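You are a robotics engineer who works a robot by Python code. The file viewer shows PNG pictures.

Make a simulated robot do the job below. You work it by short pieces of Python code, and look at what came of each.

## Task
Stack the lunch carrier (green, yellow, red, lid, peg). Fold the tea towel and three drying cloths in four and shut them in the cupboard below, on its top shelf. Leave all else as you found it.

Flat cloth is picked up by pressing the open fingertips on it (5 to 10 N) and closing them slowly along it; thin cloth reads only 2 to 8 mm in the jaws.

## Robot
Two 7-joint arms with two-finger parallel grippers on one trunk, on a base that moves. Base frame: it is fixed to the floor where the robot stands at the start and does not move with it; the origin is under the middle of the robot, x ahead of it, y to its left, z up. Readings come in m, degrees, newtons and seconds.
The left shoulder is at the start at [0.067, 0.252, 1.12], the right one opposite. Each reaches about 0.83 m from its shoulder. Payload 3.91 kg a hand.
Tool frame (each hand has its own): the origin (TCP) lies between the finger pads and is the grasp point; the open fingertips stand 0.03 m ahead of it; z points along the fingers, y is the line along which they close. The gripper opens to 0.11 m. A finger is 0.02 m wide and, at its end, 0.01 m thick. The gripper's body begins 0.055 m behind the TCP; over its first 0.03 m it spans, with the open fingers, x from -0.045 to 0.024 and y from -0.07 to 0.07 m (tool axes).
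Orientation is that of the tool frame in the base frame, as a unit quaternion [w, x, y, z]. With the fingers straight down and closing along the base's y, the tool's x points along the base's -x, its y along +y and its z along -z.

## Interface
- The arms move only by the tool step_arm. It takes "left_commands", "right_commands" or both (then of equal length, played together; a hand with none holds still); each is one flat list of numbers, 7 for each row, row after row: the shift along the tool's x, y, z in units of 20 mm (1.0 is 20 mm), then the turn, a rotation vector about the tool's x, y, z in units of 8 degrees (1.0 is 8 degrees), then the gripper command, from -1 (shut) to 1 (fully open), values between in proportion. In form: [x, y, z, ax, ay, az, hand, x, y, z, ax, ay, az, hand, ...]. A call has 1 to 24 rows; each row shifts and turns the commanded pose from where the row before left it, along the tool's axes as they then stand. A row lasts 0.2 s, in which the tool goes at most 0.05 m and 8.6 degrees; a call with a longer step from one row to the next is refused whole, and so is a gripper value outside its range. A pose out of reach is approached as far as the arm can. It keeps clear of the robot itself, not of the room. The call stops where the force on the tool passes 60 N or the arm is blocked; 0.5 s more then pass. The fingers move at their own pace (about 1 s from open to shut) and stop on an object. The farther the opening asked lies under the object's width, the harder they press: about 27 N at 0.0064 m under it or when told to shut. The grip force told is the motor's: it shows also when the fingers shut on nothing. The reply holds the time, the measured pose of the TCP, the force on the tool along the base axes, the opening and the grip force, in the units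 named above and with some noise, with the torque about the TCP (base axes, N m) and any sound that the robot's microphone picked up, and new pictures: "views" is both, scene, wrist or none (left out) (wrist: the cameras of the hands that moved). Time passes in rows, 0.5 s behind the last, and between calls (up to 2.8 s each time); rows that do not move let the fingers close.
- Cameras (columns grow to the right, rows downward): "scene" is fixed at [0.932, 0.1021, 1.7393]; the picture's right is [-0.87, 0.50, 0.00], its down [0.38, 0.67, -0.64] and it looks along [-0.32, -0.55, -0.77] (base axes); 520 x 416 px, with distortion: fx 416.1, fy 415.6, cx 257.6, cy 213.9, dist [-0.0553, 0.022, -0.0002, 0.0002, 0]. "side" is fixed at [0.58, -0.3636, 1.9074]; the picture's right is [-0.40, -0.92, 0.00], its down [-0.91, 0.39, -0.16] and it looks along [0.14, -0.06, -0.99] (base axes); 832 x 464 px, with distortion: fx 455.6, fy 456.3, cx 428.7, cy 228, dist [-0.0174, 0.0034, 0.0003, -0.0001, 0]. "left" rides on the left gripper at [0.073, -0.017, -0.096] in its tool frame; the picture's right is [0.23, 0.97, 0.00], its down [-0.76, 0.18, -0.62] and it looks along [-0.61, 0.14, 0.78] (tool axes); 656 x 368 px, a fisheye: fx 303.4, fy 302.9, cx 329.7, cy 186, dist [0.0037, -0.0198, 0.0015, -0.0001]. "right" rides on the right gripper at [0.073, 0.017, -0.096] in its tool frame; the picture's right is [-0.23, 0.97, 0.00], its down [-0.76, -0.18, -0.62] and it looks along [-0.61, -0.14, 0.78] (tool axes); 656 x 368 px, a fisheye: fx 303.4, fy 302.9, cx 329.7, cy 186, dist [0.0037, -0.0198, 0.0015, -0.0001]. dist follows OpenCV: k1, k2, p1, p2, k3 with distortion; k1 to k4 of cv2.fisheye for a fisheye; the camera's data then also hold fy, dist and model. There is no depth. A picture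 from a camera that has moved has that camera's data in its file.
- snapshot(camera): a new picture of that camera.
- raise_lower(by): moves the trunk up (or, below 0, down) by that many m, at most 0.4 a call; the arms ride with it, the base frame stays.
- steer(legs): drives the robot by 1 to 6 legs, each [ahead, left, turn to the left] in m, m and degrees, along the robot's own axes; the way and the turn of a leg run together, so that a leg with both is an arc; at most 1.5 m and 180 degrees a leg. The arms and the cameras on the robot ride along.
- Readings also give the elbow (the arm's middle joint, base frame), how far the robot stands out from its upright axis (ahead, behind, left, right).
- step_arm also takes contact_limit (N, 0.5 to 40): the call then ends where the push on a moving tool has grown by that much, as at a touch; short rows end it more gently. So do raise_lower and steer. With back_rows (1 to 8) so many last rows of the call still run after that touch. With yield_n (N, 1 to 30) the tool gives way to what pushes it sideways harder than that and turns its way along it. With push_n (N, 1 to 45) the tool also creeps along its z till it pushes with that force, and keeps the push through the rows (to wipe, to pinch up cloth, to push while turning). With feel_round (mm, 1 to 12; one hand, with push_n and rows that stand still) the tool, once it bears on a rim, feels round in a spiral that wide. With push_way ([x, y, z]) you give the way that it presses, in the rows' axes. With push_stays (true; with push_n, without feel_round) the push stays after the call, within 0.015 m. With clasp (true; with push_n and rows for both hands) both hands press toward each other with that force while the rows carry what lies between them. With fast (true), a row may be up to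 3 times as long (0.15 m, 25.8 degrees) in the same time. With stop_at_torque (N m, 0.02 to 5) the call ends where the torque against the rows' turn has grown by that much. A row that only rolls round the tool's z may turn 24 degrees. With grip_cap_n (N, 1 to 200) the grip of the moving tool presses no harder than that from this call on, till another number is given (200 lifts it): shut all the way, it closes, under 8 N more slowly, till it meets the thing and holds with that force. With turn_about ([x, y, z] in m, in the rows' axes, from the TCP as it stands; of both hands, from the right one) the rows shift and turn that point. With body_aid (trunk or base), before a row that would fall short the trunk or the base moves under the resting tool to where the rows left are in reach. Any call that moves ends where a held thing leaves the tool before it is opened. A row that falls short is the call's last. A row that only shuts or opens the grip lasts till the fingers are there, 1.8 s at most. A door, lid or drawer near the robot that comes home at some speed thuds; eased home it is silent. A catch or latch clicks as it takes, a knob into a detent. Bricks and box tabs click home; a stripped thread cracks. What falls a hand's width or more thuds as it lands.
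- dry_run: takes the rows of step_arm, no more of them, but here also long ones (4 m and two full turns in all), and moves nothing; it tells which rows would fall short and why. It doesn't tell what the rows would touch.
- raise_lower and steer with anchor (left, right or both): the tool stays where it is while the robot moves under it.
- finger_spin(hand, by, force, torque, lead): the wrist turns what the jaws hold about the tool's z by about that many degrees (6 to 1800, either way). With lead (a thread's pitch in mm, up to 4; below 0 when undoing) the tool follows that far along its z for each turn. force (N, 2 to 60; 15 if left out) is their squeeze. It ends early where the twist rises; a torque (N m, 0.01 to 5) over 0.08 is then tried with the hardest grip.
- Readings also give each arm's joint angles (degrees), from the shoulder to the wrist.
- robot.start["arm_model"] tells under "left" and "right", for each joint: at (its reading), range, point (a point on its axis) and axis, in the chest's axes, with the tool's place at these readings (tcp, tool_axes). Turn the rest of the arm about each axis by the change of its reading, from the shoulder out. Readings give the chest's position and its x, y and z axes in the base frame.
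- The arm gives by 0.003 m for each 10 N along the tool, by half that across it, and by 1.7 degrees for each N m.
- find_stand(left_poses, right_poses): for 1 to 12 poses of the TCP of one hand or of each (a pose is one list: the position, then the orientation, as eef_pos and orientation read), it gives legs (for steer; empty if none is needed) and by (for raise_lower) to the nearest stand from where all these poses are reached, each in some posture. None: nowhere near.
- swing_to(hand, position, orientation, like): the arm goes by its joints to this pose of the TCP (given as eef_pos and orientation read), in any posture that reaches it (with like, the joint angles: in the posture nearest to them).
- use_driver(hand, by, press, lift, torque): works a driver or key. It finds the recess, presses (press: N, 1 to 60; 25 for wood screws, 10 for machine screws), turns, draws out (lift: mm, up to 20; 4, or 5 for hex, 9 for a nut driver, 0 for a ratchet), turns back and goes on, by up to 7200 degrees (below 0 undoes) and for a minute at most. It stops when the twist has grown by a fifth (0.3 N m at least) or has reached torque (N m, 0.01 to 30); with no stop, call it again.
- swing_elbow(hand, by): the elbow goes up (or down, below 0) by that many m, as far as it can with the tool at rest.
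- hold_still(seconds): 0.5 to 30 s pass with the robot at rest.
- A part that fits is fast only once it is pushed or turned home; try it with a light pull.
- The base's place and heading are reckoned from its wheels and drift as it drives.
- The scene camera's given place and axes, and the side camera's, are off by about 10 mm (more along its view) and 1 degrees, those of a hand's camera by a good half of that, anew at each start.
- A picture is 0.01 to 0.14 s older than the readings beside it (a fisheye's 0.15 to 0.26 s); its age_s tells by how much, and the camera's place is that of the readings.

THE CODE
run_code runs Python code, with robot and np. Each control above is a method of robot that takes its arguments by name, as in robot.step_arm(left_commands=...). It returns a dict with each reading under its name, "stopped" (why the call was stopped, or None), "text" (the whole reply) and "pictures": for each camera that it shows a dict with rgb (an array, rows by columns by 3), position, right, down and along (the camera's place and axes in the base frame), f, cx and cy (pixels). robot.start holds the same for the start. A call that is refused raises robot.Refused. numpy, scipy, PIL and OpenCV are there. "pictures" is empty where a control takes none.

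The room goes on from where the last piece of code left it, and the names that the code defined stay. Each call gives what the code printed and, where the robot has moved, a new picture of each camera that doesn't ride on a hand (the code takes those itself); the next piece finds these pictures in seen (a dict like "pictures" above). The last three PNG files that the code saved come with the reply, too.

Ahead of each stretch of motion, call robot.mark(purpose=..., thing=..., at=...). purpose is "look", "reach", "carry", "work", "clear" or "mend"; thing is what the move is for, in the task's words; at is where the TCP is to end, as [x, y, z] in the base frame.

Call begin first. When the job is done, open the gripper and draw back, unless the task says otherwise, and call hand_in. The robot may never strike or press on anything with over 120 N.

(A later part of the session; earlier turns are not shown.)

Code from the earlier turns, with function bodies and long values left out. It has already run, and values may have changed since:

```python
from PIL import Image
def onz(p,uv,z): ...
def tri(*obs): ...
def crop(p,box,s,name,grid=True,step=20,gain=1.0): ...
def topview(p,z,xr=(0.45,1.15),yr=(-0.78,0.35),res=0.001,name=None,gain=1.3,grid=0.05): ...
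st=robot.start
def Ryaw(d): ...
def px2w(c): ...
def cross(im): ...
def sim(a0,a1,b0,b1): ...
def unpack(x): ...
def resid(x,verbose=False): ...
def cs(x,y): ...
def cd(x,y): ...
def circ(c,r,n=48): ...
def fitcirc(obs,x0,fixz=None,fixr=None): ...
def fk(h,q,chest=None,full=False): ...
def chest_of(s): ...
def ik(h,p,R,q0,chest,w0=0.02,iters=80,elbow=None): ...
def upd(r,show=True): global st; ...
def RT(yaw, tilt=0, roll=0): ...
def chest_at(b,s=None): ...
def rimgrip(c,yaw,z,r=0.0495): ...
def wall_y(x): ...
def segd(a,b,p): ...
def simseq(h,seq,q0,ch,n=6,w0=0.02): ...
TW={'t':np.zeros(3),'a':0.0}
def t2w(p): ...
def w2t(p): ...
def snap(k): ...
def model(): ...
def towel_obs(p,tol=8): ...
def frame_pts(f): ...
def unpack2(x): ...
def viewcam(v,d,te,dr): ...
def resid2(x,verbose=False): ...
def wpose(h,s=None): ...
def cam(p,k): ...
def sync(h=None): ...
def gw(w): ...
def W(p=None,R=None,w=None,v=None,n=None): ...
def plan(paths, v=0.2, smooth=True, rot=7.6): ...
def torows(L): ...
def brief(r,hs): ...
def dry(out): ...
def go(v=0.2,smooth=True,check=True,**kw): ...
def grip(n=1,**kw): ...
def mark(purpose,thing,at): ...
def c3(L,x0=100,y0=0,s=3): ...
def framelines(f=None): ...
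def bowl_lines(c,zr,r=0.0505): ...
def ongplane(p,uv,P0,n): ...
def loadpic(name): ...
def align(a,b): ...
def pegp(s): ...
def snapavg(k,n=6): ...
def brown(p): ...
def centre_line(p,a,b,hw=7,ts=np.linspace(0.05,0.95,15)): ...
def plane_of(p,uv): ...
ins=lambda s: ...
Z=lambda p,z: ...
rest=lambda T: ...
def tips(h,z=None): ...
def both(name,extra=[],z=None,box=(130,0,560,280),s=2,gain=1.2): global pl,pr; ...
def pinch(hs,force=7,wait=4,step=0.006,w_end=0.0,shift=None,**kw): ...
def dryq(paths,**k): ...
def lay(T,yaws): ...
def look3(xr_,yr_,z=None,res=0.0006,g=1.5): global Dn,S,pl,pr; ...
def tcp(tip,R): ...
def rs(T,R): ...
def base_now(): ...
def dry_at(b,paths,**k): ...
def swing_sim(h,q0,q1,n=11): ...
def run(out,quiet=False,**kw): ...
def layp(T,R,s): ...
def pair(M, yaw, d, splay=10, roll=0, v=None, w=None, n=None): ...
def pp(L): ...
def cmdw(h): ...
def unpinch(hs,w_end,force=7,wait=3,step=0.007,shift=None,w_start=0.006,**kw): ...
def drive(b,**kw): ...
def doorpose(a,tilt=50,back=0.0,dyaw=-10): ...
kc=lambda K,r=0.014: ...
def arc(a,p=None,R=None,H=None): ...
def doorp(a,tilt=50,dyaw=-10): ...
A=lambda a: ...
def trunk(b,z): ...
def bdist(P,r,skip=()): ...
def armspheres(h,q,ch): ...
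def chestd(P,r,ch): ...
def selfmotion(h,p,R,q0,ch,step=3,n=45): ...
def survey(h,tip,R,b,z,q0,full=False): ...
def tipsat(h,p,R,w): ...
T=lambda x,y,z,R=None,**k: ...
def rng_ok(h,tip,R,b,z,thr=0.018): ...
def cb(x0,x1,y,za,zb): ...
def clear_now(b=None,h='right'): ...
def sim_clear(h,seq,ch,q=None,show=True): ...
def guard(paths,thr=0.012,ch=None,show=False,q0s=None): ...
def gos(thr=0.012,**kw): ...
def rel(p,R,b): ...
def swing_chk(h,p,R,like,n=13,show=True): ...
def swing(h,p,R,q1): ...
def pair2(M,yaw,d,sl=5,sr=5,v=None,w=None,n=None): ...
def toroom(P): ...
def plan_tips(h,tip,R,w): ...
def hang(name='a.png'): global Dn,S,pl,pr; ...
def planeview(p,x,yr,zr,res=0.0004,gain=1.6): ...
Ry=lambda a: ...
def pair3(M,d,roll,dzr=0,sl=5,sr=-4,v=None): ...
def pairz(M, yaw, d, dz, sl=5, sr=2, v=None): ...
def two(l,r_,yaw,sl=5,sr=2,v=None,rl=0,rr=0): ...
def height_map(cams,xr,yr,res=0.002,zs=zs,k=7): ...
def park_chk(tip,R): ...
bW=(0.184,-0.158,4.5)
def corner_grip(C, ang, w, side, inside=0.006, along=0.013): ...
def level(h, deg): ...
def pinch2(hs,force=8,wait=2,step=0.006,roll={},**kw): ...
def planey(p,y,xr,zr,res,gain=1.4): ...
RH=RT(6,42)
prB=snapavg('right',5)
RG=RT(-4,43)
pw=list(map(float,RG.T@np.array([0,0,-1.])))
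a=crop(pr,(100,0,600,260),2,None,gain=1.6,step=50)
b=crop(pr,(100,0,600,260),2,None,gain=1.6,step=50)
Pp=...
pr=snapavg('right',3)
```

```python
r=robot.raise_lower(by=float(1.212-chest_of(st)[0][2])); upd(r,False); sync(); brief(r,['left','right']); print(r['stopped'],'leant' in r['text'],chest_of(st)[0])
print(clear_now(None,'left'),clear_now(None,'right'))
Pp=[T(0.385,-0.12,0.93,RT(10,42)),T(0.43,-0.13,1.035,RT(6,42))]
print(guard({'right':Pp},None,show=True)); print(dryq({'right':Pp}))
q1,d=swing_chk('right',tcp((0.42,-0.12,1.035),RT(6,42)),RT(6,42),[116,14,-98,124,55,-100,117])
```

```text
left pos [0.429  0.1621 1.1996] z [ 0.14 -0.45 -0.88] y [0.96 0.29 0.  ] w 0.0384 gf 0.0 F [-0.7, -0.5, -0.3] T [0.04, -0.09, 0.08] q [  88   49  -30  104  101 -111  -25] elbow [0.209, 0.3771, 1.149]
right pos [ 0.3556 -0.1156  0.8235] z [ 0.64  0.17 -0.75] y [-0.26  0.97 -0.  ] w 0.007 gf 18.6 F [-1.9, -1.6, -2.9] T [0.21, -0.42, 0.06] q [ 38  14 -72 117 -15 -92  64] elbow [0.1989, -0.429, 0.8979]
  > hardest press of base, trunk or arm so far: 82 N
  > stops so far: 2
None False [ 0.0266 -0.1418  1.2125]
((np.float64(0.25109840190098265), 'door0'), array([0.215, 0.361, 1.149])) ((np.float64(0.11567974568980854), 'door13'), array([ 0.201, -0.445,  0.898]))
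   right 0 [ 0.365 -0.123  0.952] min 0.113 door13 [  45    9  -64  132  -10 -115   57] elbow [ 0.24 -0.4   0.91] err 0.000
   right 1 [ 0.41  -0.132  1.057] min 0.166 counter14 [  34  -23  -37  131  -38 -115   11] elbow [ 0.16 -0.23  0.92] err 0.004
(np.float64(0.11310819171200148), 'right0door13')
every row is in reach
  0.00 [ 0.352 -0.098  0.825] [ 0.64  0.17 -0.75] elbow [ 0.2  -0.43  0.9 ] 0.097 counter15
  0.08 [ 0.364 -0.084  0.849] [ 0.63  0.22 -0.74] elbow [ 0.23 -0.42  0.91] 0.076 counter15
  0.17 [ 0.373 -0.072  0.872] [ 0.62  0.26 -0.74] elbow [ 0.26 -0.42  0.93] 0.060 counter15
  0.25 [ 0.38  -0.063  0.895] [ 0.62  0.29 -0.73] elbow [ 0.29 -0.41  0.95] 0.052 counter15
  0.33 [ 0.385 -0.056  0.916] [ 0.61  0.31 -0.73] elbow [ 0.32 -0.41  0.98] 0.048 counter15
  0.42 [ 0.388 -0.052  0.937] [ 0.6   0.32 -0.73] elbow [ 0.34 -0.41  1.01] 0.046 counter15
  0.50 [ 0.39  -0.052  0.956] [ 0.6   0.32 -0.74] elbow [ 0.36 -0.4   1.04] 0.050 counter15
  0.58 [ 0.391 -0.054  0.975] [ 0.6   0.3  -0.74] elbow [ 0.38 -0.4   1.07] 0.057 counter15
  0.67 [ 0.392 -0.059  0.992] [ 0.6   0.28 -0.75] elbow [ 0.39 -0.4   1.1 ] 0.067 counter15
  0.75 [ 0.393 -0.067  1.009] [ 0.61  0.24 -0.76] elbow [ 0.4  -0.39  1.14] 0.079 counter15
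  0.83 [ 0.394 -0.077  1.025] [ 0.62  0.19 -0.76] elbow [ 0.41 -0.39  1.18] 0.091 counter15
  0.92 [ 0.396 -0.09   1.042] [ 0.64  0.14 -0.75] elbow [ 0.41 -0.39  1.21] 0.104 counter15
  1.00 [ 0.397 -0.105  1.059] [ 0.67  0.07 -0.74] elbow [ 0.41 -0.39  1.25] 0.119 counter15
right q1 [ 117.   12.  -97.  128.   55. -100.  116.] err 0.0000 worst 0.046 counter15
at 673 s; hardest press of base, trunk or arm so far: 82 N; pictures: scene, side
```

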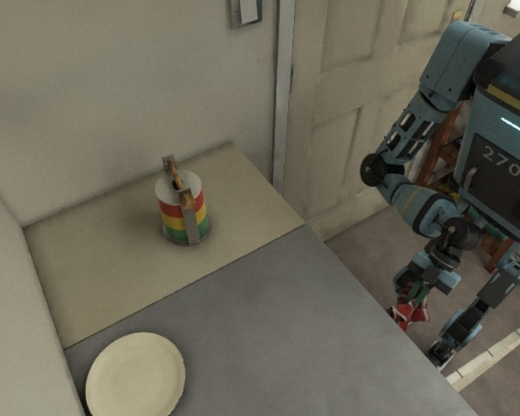

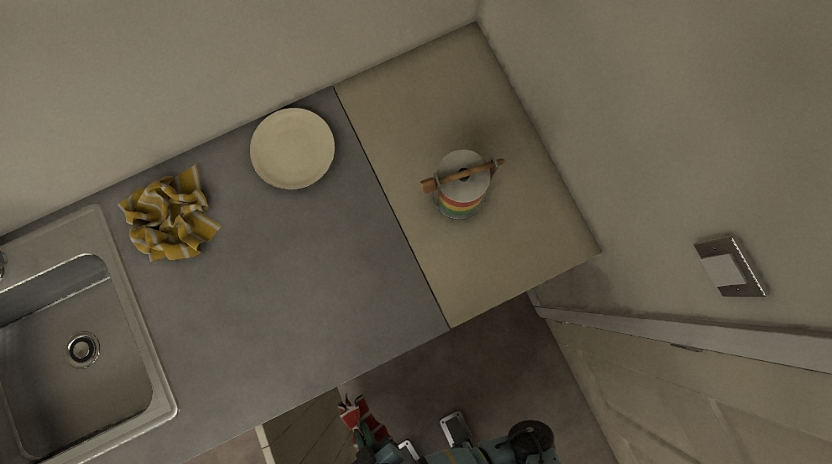

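```python
pR_=tcp((0.395,-0.12,1.035),RT(4,42))
q1,d=swing_chk('right',pR_,RT(4,42),[116,14,-98,124,55,-100,117],show=False)
pL_=tcp((0.47,0.12,1.06),RT(-90,12))
q2,d2=swing_chk('left',pL_,RT(-90,12),[116,48,-86,98,104,-86,-36],show=True)
assert d>0.03 and d2>0.03
swing('right',pR_,RT(4,42),q1); swing('left',pL_,RT(-90,12),q2)
print(clear_now(bW,'right'),clear_now(bW,'left'))
```

```text
right q1 [ 116.    9.  -97.  130.   57. -104.  122.] err 0.0000 worst 0.056 counter15
  0.00 [0.424 0.179 1.198] [ 0.14 -0.45 -0.88] elbow [0.21 0.38 1.15] 0.241 counter15
  0.08 [0.429 0.169 1.191] [ 0.12 -0.43 -0.89] elbow [0.21 0.38 1.16] 0.233 counter15
  0.17 [0.434 0.16  1.184] [ 0.11 -0.42 -0.9 ] elbow [0.22 0.38 1.16] 0.226 counter15
  0.25 [0.439 0.152 1.176] [ 0.09 -0.4  -0.91] elbow [0.22 0.37 1.17] 0.217 counter15
  0.33 [0.443 0.146 1.168] [ 0.08 -0.38 -0.92] elbow [0.22 0.37 1.18] 0.208 counter15
  0.42 [0.447 0.14  1.159] [ 0.06 -0.36 -0.93] elbow [0.22 0.37 1.18] 0.199 counter15
  0.50 [0.45  0.136 1.15 ] [ 0.05 -0.34 -0.94] elbow [0.22 0.37 1.19] 0.189 counter15
  0.58 [0.453 0.134 1.14 ] [ 0.04 -0.32 -0.95] elbow [0.22 0.37 1.2 ] 0.179 counter15
  0.67 [0.456 0.133 1.13 ] [ 0.03 -0.3  -0.95] elbow [0.22 0.37 1.21] 0.168 counter15
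  0.75 [0.459 0.133 1.119] [ 0.02 -0.28 -0.96] elbow [0.23 0.37 1.21] 0.157 counter15
  0.83 [0.461 0.135 1.109] [ 0.01 -0.25 -0.97] elbow [0.23 0.37 1.22] 0.147 counter15
  0.92 [0.463 0.138 1.098] [ 0.01 -0.23 -0.97] elbow [0.22 0.37 1.23] 0.136 counter15
  1.00 [0.465 0.143 1.087] [ 0.   -0.21 -0.98] elbow [0.22 0.37 1.23] 0.125 counter15
left q1 [115.  50. -87. 100. 104. -89. -46.] err 0.0000 worst 0.125 counter15
right pos [ 0.3753 -0.1208  1.0568] z [ 0.67  0.04 -0.74] y [-0.07  1.   -0.01] w 0.007 gf 19.0 F [-1.4, -1.9, -3.0] T [0.2, -0.38, 0.17] q [ 118    8  -98  130   59 -103  123] elbow [0.4041, -0.3699, 1.2578]
  > hardest press of base, trunk or arm so far: 82 N
  > stops so far: 2
left pos [0.4706 0.1259 1.0896] z [-0.   -0.21 -0.98] y [ 1. -0. -0.] w 0.0384 gf 0.0 F [0.1, -0.9, -0.3] T [0.11, 0.01, 0.0] q [112  50 -83 100 103 -91 -45] elbow [0.2262, 0.3703, 1.2229]
  > hardest press of base, trunk or arm so far: 82 N
  > stops so far: 2
((np.float64(0.13413671064704444), 'carrier4'), array([ 0.574, -0.398,  1.257])) ((np.float64(0.22172082339071345), 'counter13'), array([0.424, 0.349, 1.223]))
at 680 s; hardest press of base, trunk or arm so far: 82 N; pictures: scene, side
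```

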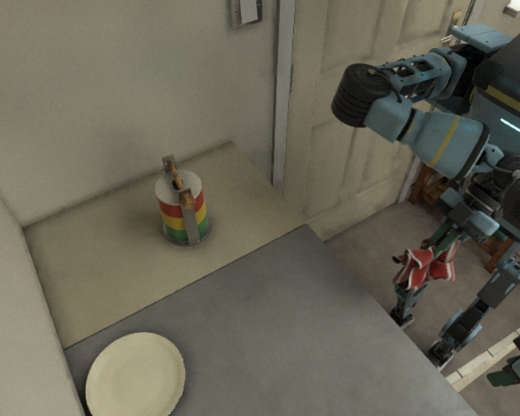

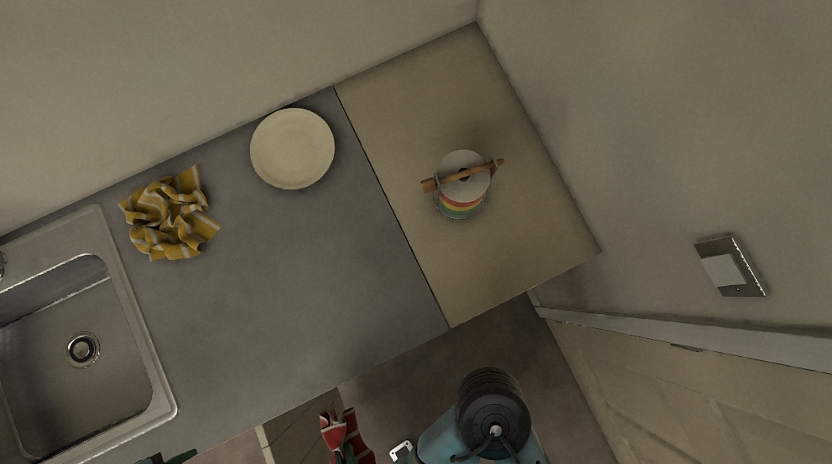

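```python
r=drive(bW); assert 'leant' not in r['text']
brief(r,['left','right'])
pl=snapavg('left',4); S=snapavg('scene',4); Dn=snapavg('side',3); pr=snapavg('right',2)
Image.fromarray(np.vstack([crop(pr,(0,0,656,300),2,None,step=50,gain=1.2),crop(pl,(0,0,656,300),2,None,step=50,gain=1.2)])).save('a.png')
Image.fromarray(np.hstack([topview(p_,0.915,(0.75,1.15),(-0.35,0.25),0.001,None,gain=1.4) for p_ in (Dn,pl)])).save('b.png')
```

```text
stopped None base [ 0.1755 -0.1567  5.2303]
  > hardest press of base, trunk or arm so far: 82 N
  > stops so far: 2
left pos [0.6476 0.1166 1.0896] z [-0.01 -0.21 -0.98] y [ 1.   -0.03 -0.  ] w 0.0384 gf 0.0 F [-0.3, -0.8, -0.8] T [0.07, -0.04, 0.02] q [112  50 -83 100 103 -91 -45] elbow [0.4102, 0.368, 1.2231]
right pos [ 0.5456 -0.1279  1.0573] z [ 0.67  0.03 -0.74] y [-0.04  1.    0.  ] w 0.007 gf 18.8 F [-1.9, -1.6, -3.0] T [0.16, -0.42, 0.15] q [ 119    8  -98  130   58 -103  123] elbow [0.5689, -0.378, 1.2569]
  > hardest press of base, trunk or arm so far: 82 N
  > stops so far: 2
at 683 s; hardest press of base, trunk or arm so far: 82 N; pictures: scene, side, a.png, b.png
```

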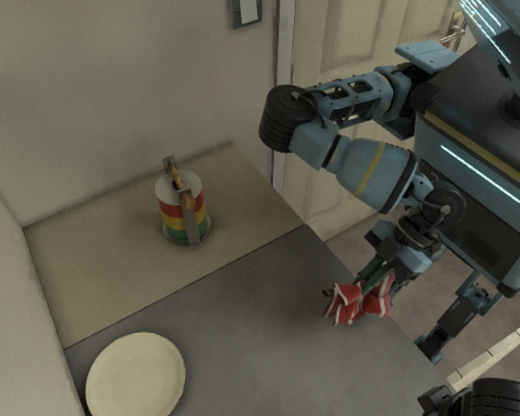

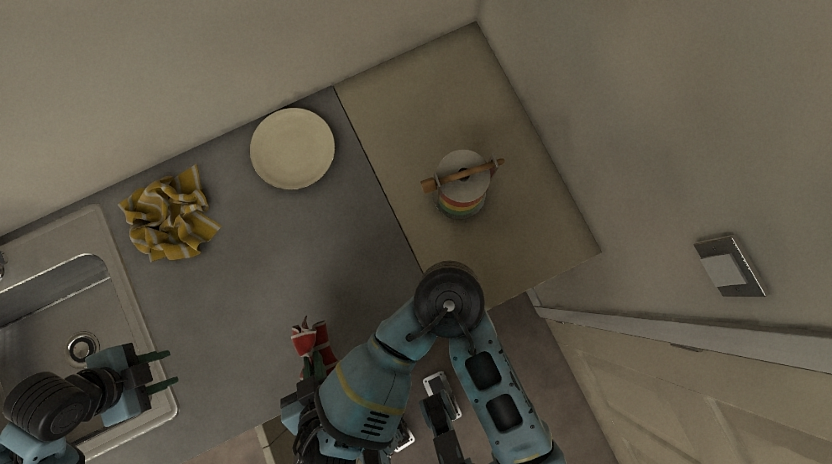

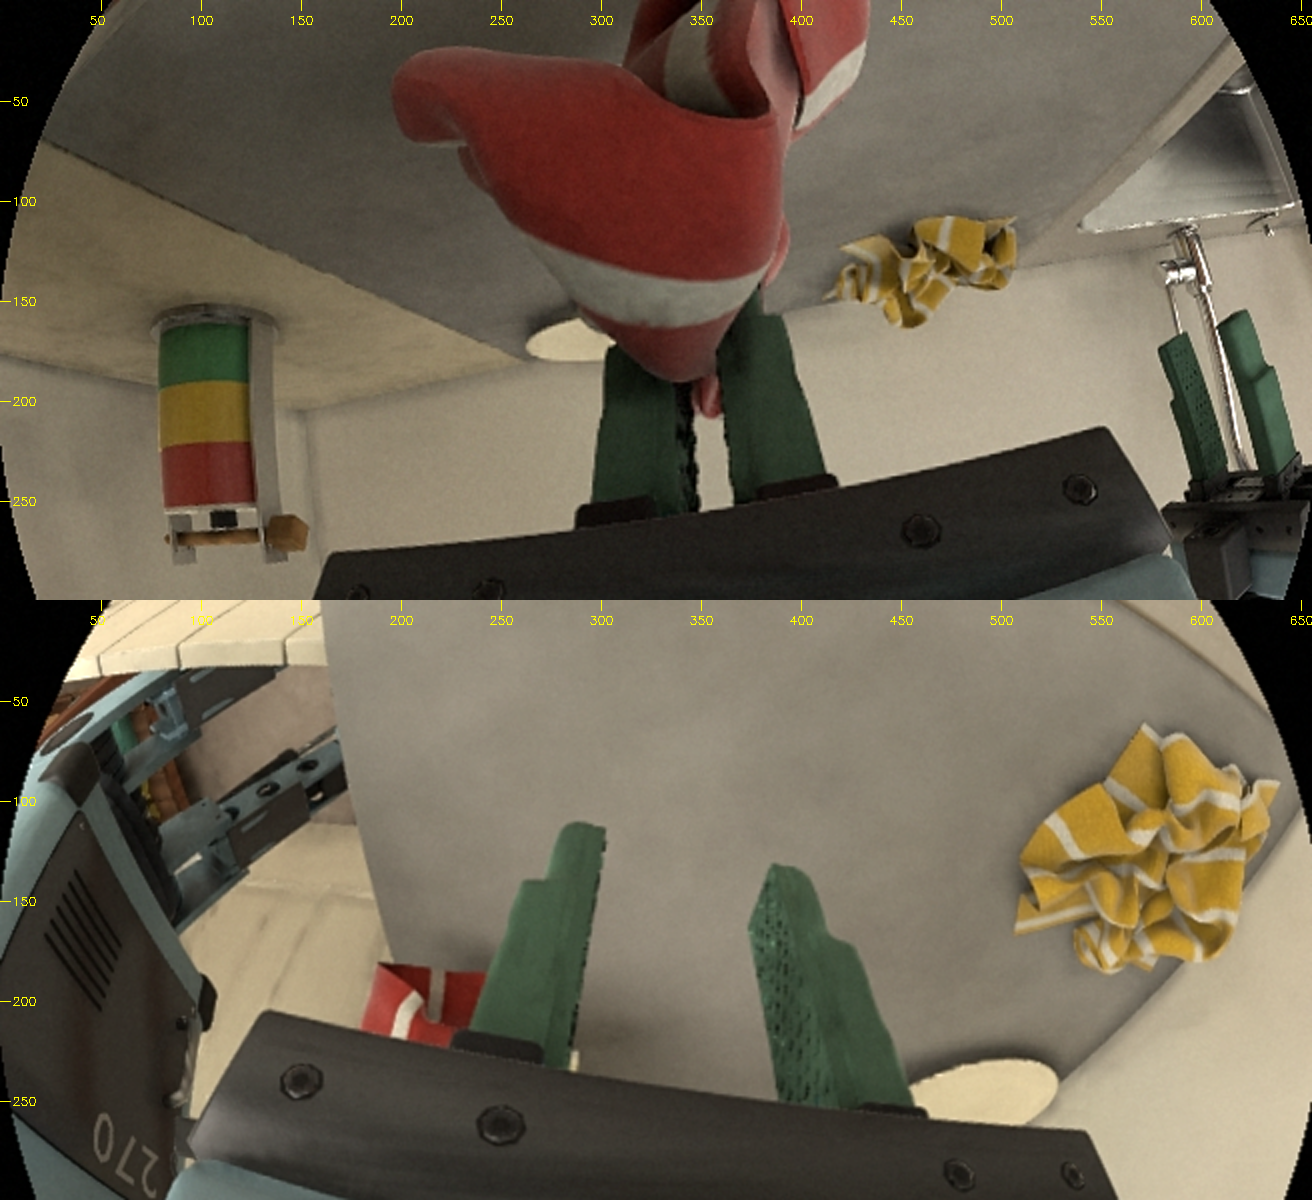

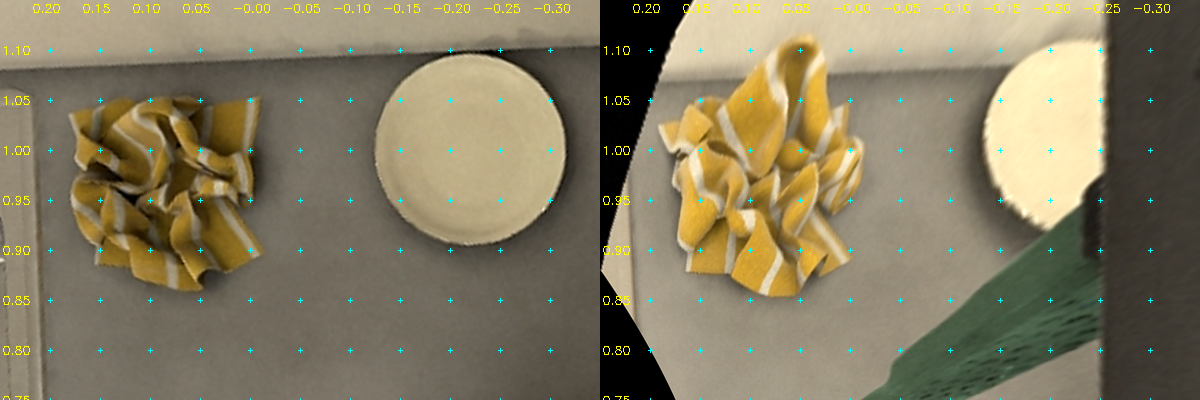

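```python
RF=RT(0,42)
Pp=[T(0.605,-0.115,1.012,RT(2,42)),T(0.61,-0.155,0.978,RF,v=0.08),T(0.61,-0.205,0.958,RF,v=0.08),T(0.61,-0.20,0.928,RF,v=0.05)]
print(guard({'right':Pp},None,show=True))
Lp=[T(0.64,0.09,1.05,RT(-90,12)),T(0.635,0.04,1.03,RT(-90,12)),T(0.63,-0.0,1.01,RT(-90,12)),T(0.63,-0.01,1.0,RT(-90,12))]
r=gos(right=Pp,left=Lp,v=0.12)
look3((0.5,0.78),(-0.31,-0.02),0.914,0.0005)
```

```text
right 0 [ 0.585 -0.116  1.034] min 0.124 counter12 [ 117   12 -102  125   53  -97  118] elbow [ 0.57 -0.4   1.24] err 0.000
   right 1 [ 0.59  -0.155  1.   ] min 0.090 counter12 [ 114   18 -107  129   47  -95  120] elbow [ 0.57 -0.43  1.23] err 0.000
   right 2 [ 0.59  -0.205  0.98 ] min 0.070 counter12 [ 113   26 -112  135   41  -93  120] elbow [ 0.56 -0.48  1.22] err 0.000
   right 3 [ 0.59 -0.2   0.95] min 0.042 counter12 [ 110   24 -115  132   36  -92  121] elbow [ 0.56 -0.47  1.2 ] err 0.000
(np.float64(0.041503210886814544), 'right3counter12')
clearance 0.042 right3counter12
left pos [ 0.6309 -0.0039  1.0286] z [-0.   -0.21 -0.98] y [ 1. -0. -0.] w 0.0384 gf 0.0 F [0.4, -1.0, 0.0] T [0.12, 0.04, 0.0] q [107  37 -86 105  95 -82 -27] elbow [0.4609, 0.3129, 1.1969]
right pos [ 0.5911 -0.2     0.9503] z [ 0.67  0.   -0.74] y [-0.  1. -0.] w 0.007 gf 18.5 F [-1.6, -1.8, -2.7] T [0.16, -0.39, 0.19] q [ 111   20 -115  131   38  -92  123] elbow [0.5681, -0.45, 1.2039]
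  > left joints allow a turn about the tool's z of: [140.0, -200.0]
  > right joints allow a turn about the tool's z of: [140.0, -150.0]
  > hardest press of base, trunk or arm so far: 82 N
  > stops so far: 2
at 686 s; hardest press of base, trunk or arm so far: 82 N; pictures: scene, side, a.png, b.png
```

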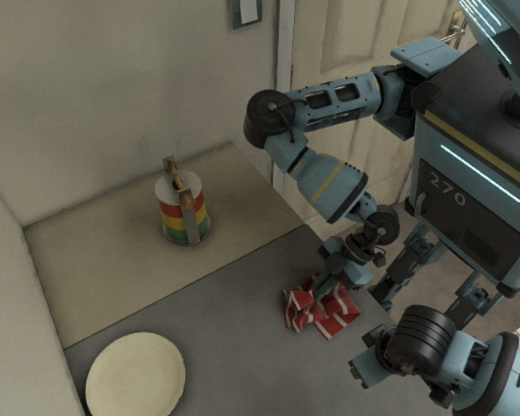

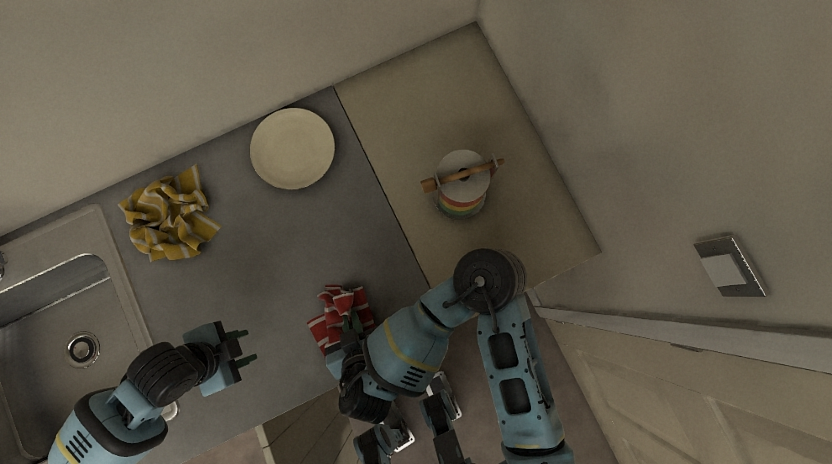

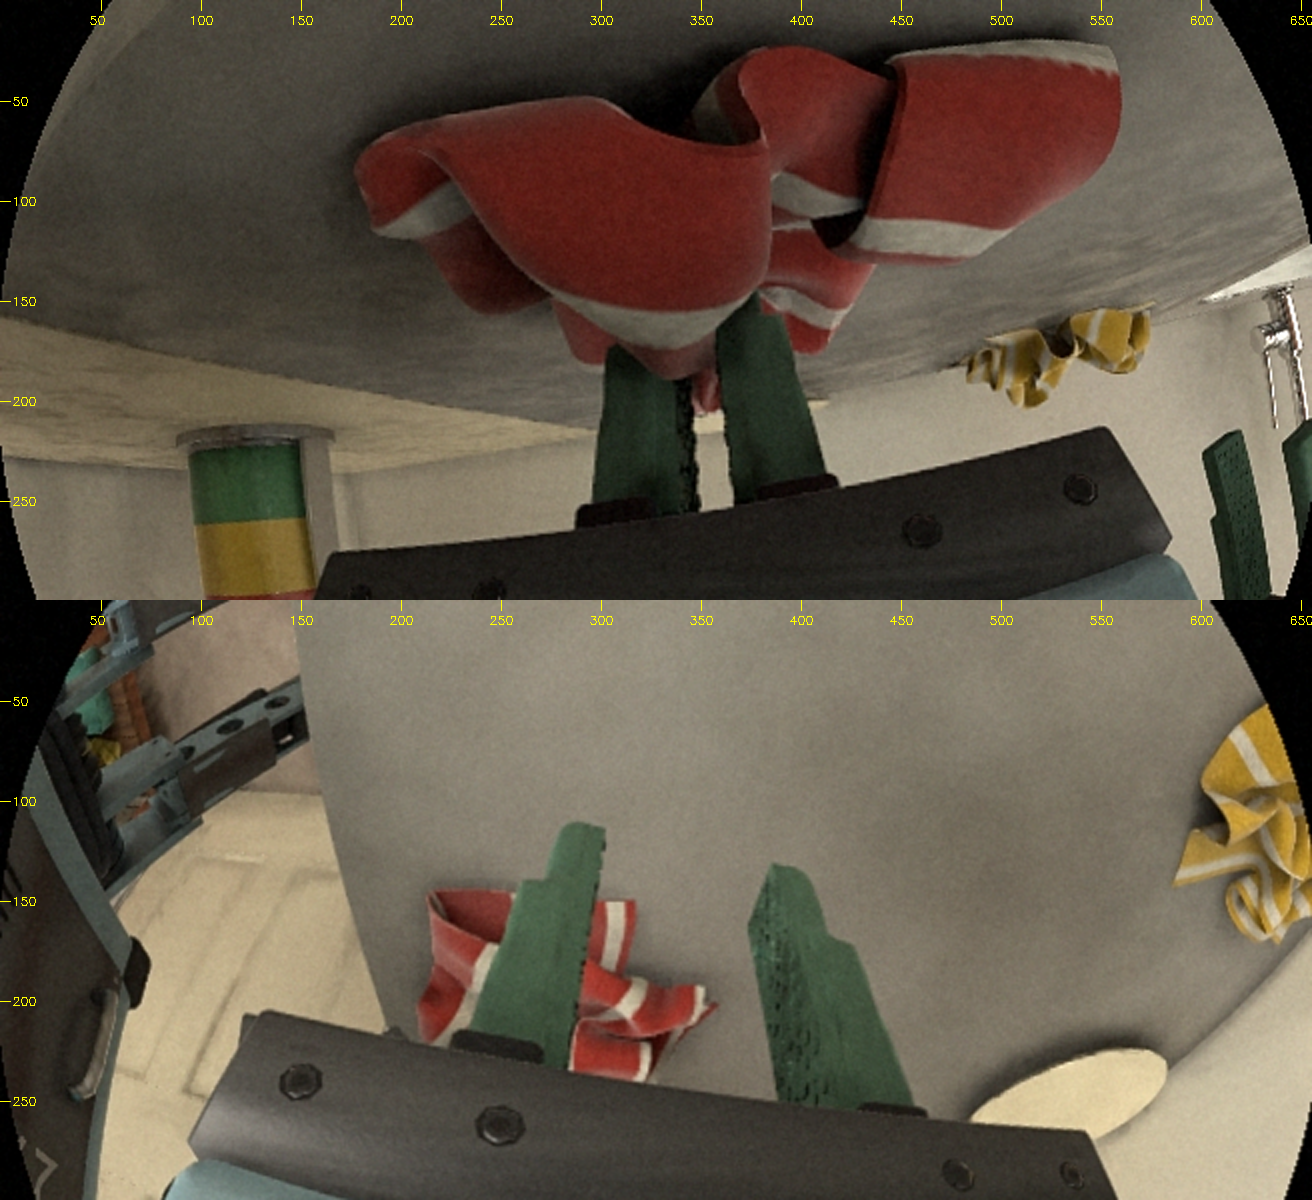

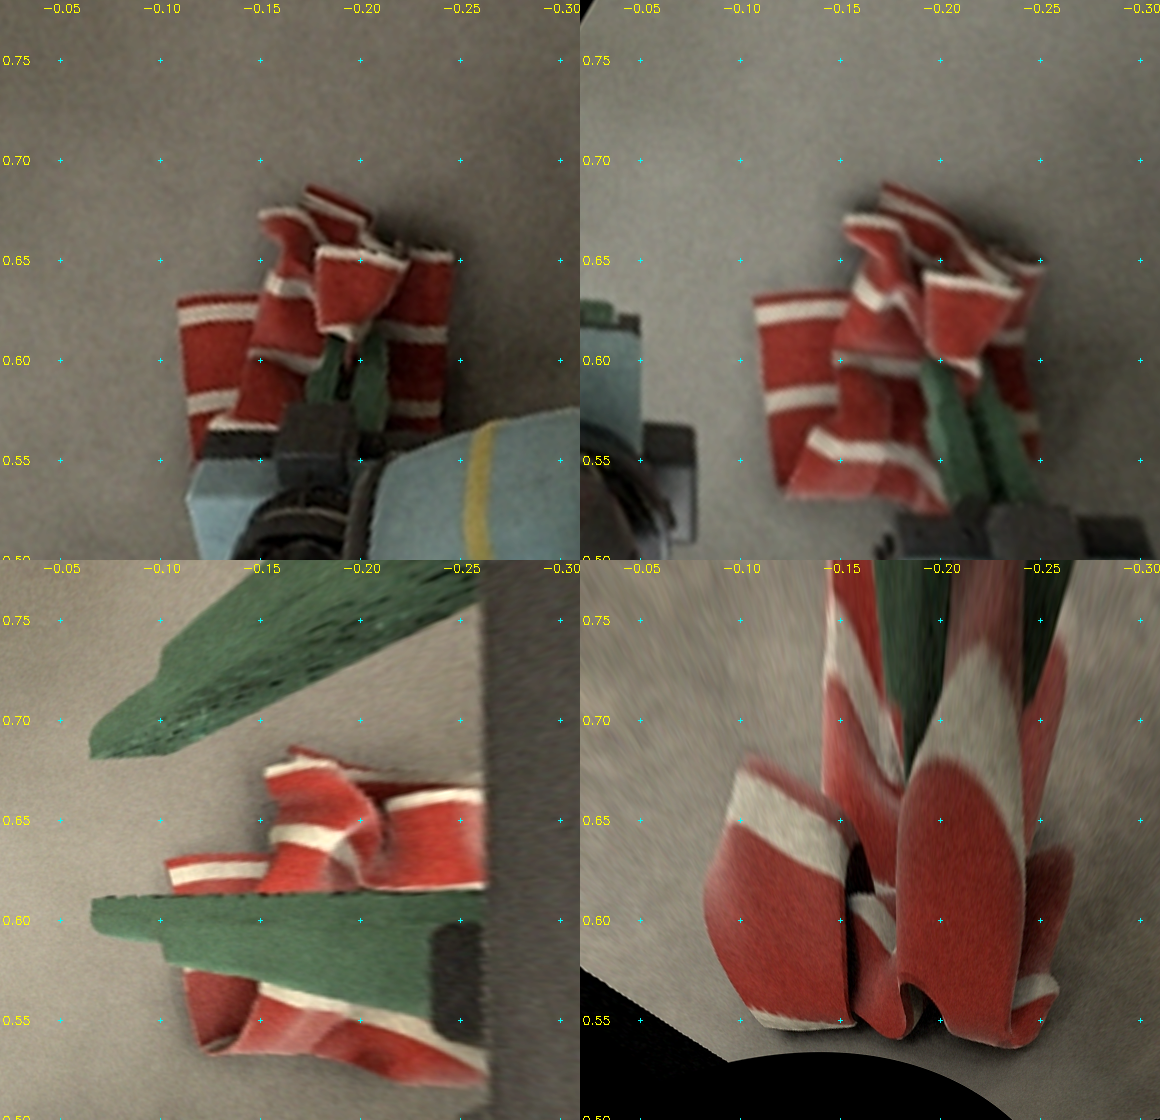

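```python
TW['t']=TW['t']+np.array([0.0,-0.002,0]); sync()
pR,RR_=wpose('right')
RC=RT(172,0)
Pp=[W(pR+np.array([0,0,0.002]),RR_,0.03,n=3),W(pR+np.array([-0.01,0,0.04]),RR_,0.036),T(0.62,-0.205,1.01,RT(45,22),w=0.04),T(0.645,-0.19,1.01,RT(110,8)),T(0.662,-0.165,0.985,RC),T(0.662,-0.16,0.92,RC)]
print(guard({'right':Pp},None,show=True)); print(dryq({'right':Pp}))
pl=snapavg('left',6); S=snapavg('scene',6); Dn=snapavg('side',6)
a=crop(pl,(280,135,380,250),6,None,gain=1.15); b=crop(S,(275,268,365,345),9,None,gain=1.7)
h=min(a.shape[0],b.shape[0]); Image.fromarray(np.hstack([a[:h],b[:h]])).save('a.png')
```

```text
right 0 [ 0.591 -0.202  0.952] min 0.043 counter12 [ 112   24 -117  133   37  -91  122] elbow [ 0.56 -0.47  1.21] err 0.000
   right 1 [ 0.581 -0.202  0.99 ] min 0.063 counter12 [ 115   25 -113  137   43  -94  122] elbow [ 0.56 -0.47  1.23] err 0.000
   right 2 [ 0.612 -0.213  1.038] min 0.102 counter12 [ 133   39 -116  126   83  -56   49] elbow [ 0.51 -0.55  1.31] err 0.000
   right 3 [ 0.646 -0.194  1.04 ] min 0.123 frame4 [ 126   29 -109  102  108  -71  -38] elbow [ 0.54 -0.5   1.29] err 0.000
   right 4 [ 0.662 -0.165  1.015] min 0.136 peg12 [ 122   21 -107   95  101  -77  -96] elbow [ 0.56 -0.45  1.27] err 0.000
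   right 5 [ 0.662 -0.16   0.95 ] min 0.084 counter13 [ 116   19 -110   93   96  -72  -95] elbow [ 0.57 -0.44  1.23] err 0.000
(np.float64(0.042870096231204545), 'right0counter12')
every row is in reach
at 686 s; hardest press of base, trunk or arm so far: 82 N; pictures: scene, side, a.png
```

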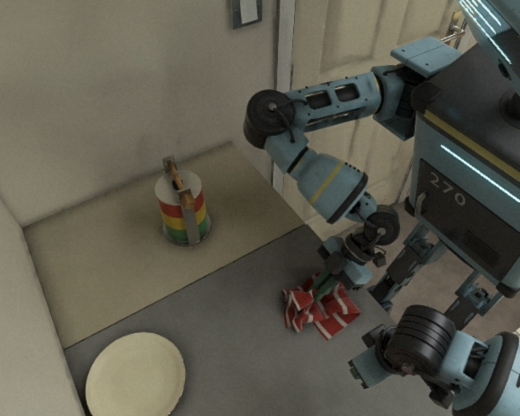

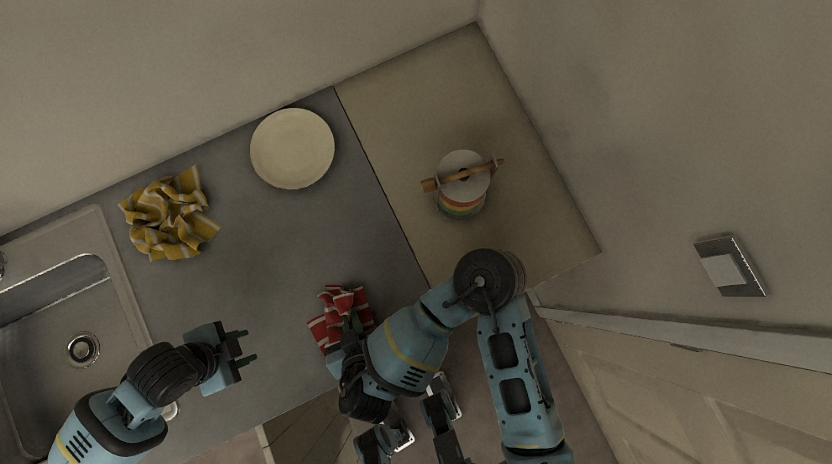

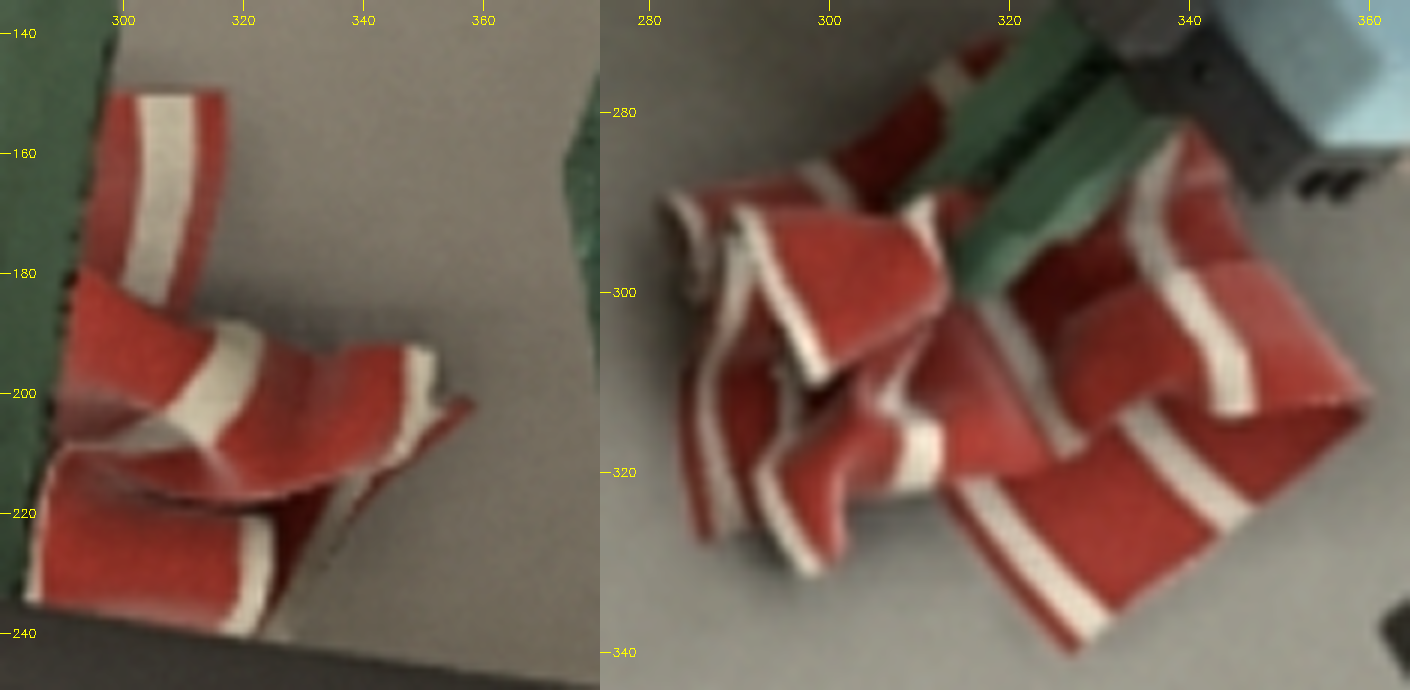

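```python
mark('mend','red cloth, upper corner of the hem',tcp((0.662,-0.16,0.92),RC))
r=gos(right=Pp[:4]+[T(0.662,-0.163,0.975,RC)],v=0.2)
look3((0.5,0.78),(-0.31,-0.02),0.914,0.0005)
```

```text
clearance 0.043 right0counter12
right pos [ 0.6623 -0.1633  1.0053] z [-0.  0. -1.] y [-0.14 -0.99 -0.  ] w 0.0391 gf 0.1 F [-0.4, -0.6, -0.1] T [0.07, -0.06, 0.01] q [ 118   18 -103   93   98  -79  -94] elbow [0.5669, -0.4341, 1.2481]
  > right joints allow a turn about the tool's z of: [290.0, -70.0]
  > hardest press of base, trunk or arm so far: 82 N
  > stops so far: 2
at 693 s; hardest press of base, trunk or arm so far: 82 N; pictures: scene, side, a.png, b.png
```

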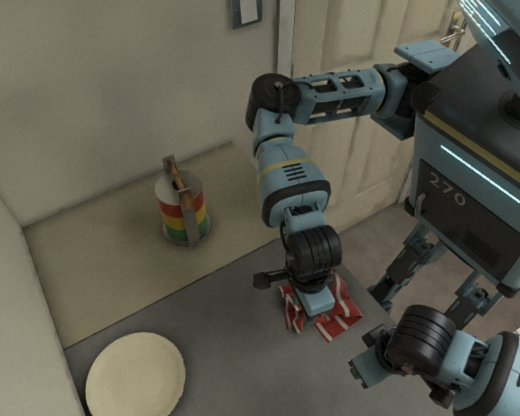

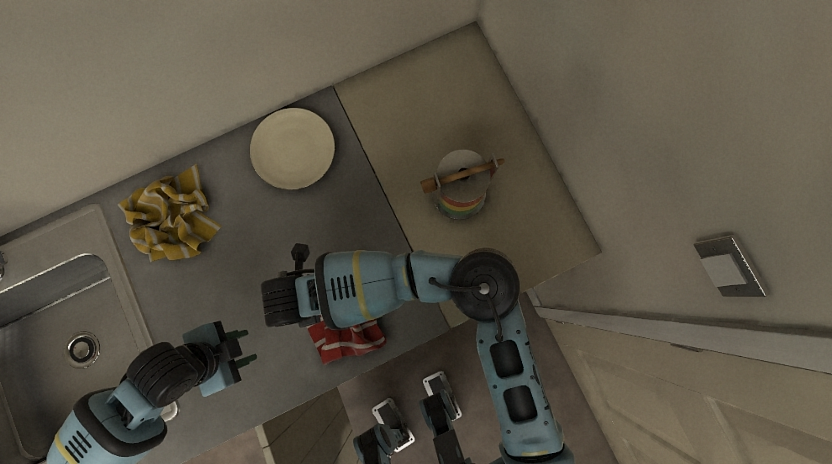

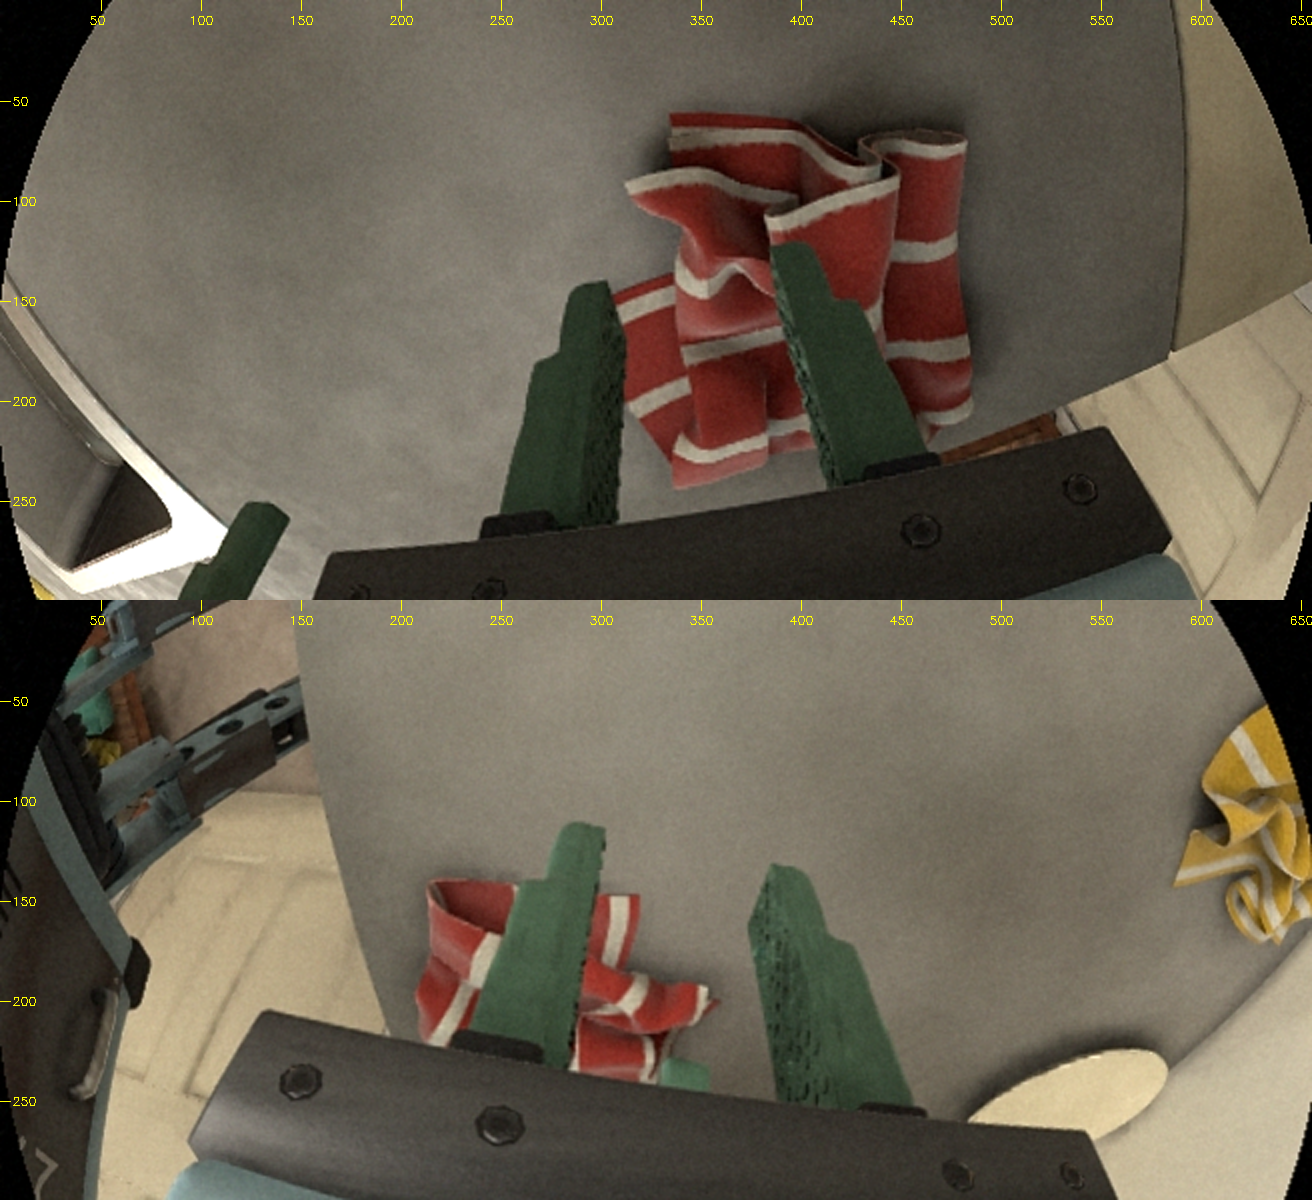

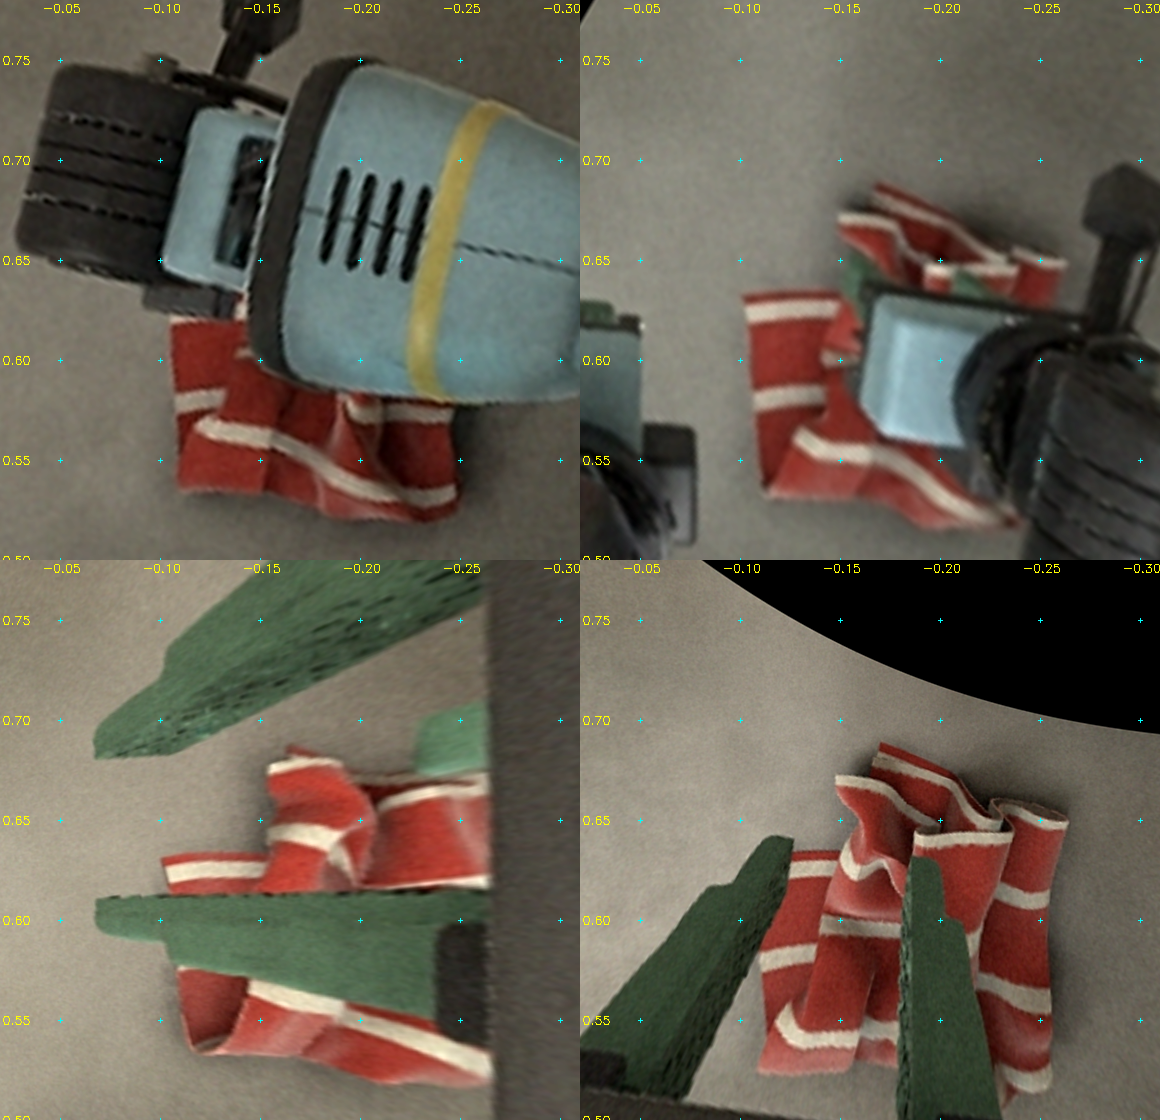

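```python
pl=snapavg('left',5); pr=snapavg('right',5); S=snapavg('scene',5)
a=crop(pl,(290,165,380,250),7,None,gain=1.15,step=10); b=crop(pr,(300,50,420,169),5,None,gain=1.5,step=10)
h=min(a.shape[0],b.shape[0]); Image.fromarray(np.hstack([a[:h],b[:h]])).save('a.png')
```

```text
at 693 s; hardest press of base, trunk or arm so far: 82 N; pictures: a.png
```

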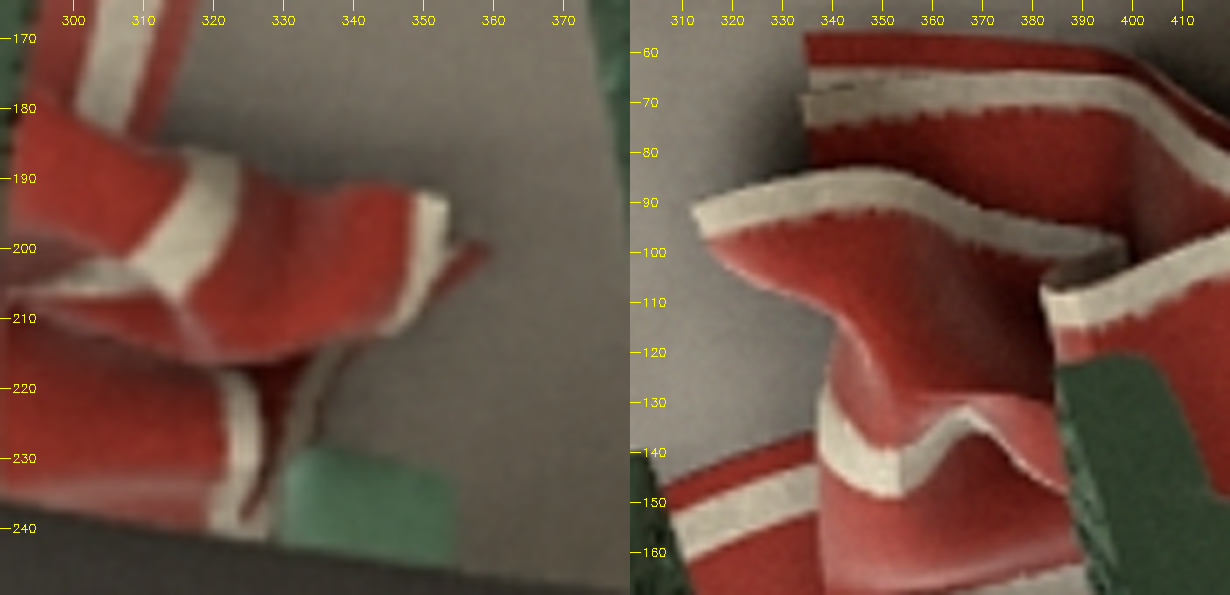

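```python
for n,a,b in [('Btop',(353,192),(312,91)),('Abot',(360,200),(335,56)),('hem dip',(335,192),(341,114)),('st2 hem far',(324,187),(339,128)),('st2 hem near',(315,185),(337,140)),('edge top',(347,210),(350,83))]:
    print(n,tri((pl,a),(pr,b)))
print(np.round(onz(pr,(335,56),0.910),4),np.round(onz(pl,(360,200),0.910),4),np.round(onz(pl,(319,147),0.910),4))
```

```text
Btop (array([ 0.6747, -0.1483,  0.9182]), [0.0009, 0.0009])
Abot (array([ 0.6889, -0.1699,  0.9095]), [0.0008, 0.0008])
hem dip (array([ 0.6551, -0.1581,  0.9169]), [0.0043, 0.0043])
st2 hem far (array([ 0.6439, -0.1535,  0.916 ]), [0.003, 0.003])
st2 hem near (array([ 0.6352, -0.1496,  0.918 ]), [0.0017, 0.0017])
edge top (array([ 0.6742, -0.1728,  0.9245]), [0.002, 0.002])
[ 0.6882 -0.1703  0.91  ] [ 0.6893 -0.1688  0.91  ] [ 0.6313 -0.1042  0.91  ]
at 693 s; hardest press of base, trunk or arm so far: 82 N; pictures: none, as the robot has not moved
```

```python
RC=RT(175,0,-6)
r=gos(right=[T(0.664,-0.162,0.94,RC,w=0.038),T(0.664,-0.162,0.9205,RC,w=0.038,v=0.05)],v=0.1)
pr=snapavg('right',3); pl=snapavg('left',3)
a=np.hstack([crop(pr,(230,40,470,200),3,None,gain=1.5),crop(pl,(280,130,400,250),4,None,gain=1.15)])
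Image.fromarray(a).save('a.png')
```

```text
clearance 0.080 right1counter14
right pos [ 0.6648 -0.1596  0.9504] z [-0.01 -0.1  -0.99] y [-0.09 -0.99  0.1 ] w 0.0391 gf 0.0 F [0.1, -0.8, 0.0] T [0.09, 0.02, 0.01] q [ 114   13 -108   87   95  -80  -97] elbow [0.573, -0.4031, 1.224]
  > right joints allow a turn about the tool's z of: [270.0, -70.0]
  > hardest press of base, trunk or arm so far: 82 N
  > stops so far: 2
at 695 s; hardest press of base, trunk or arm so far: 82 N; pictures: scene, side, a.png
```

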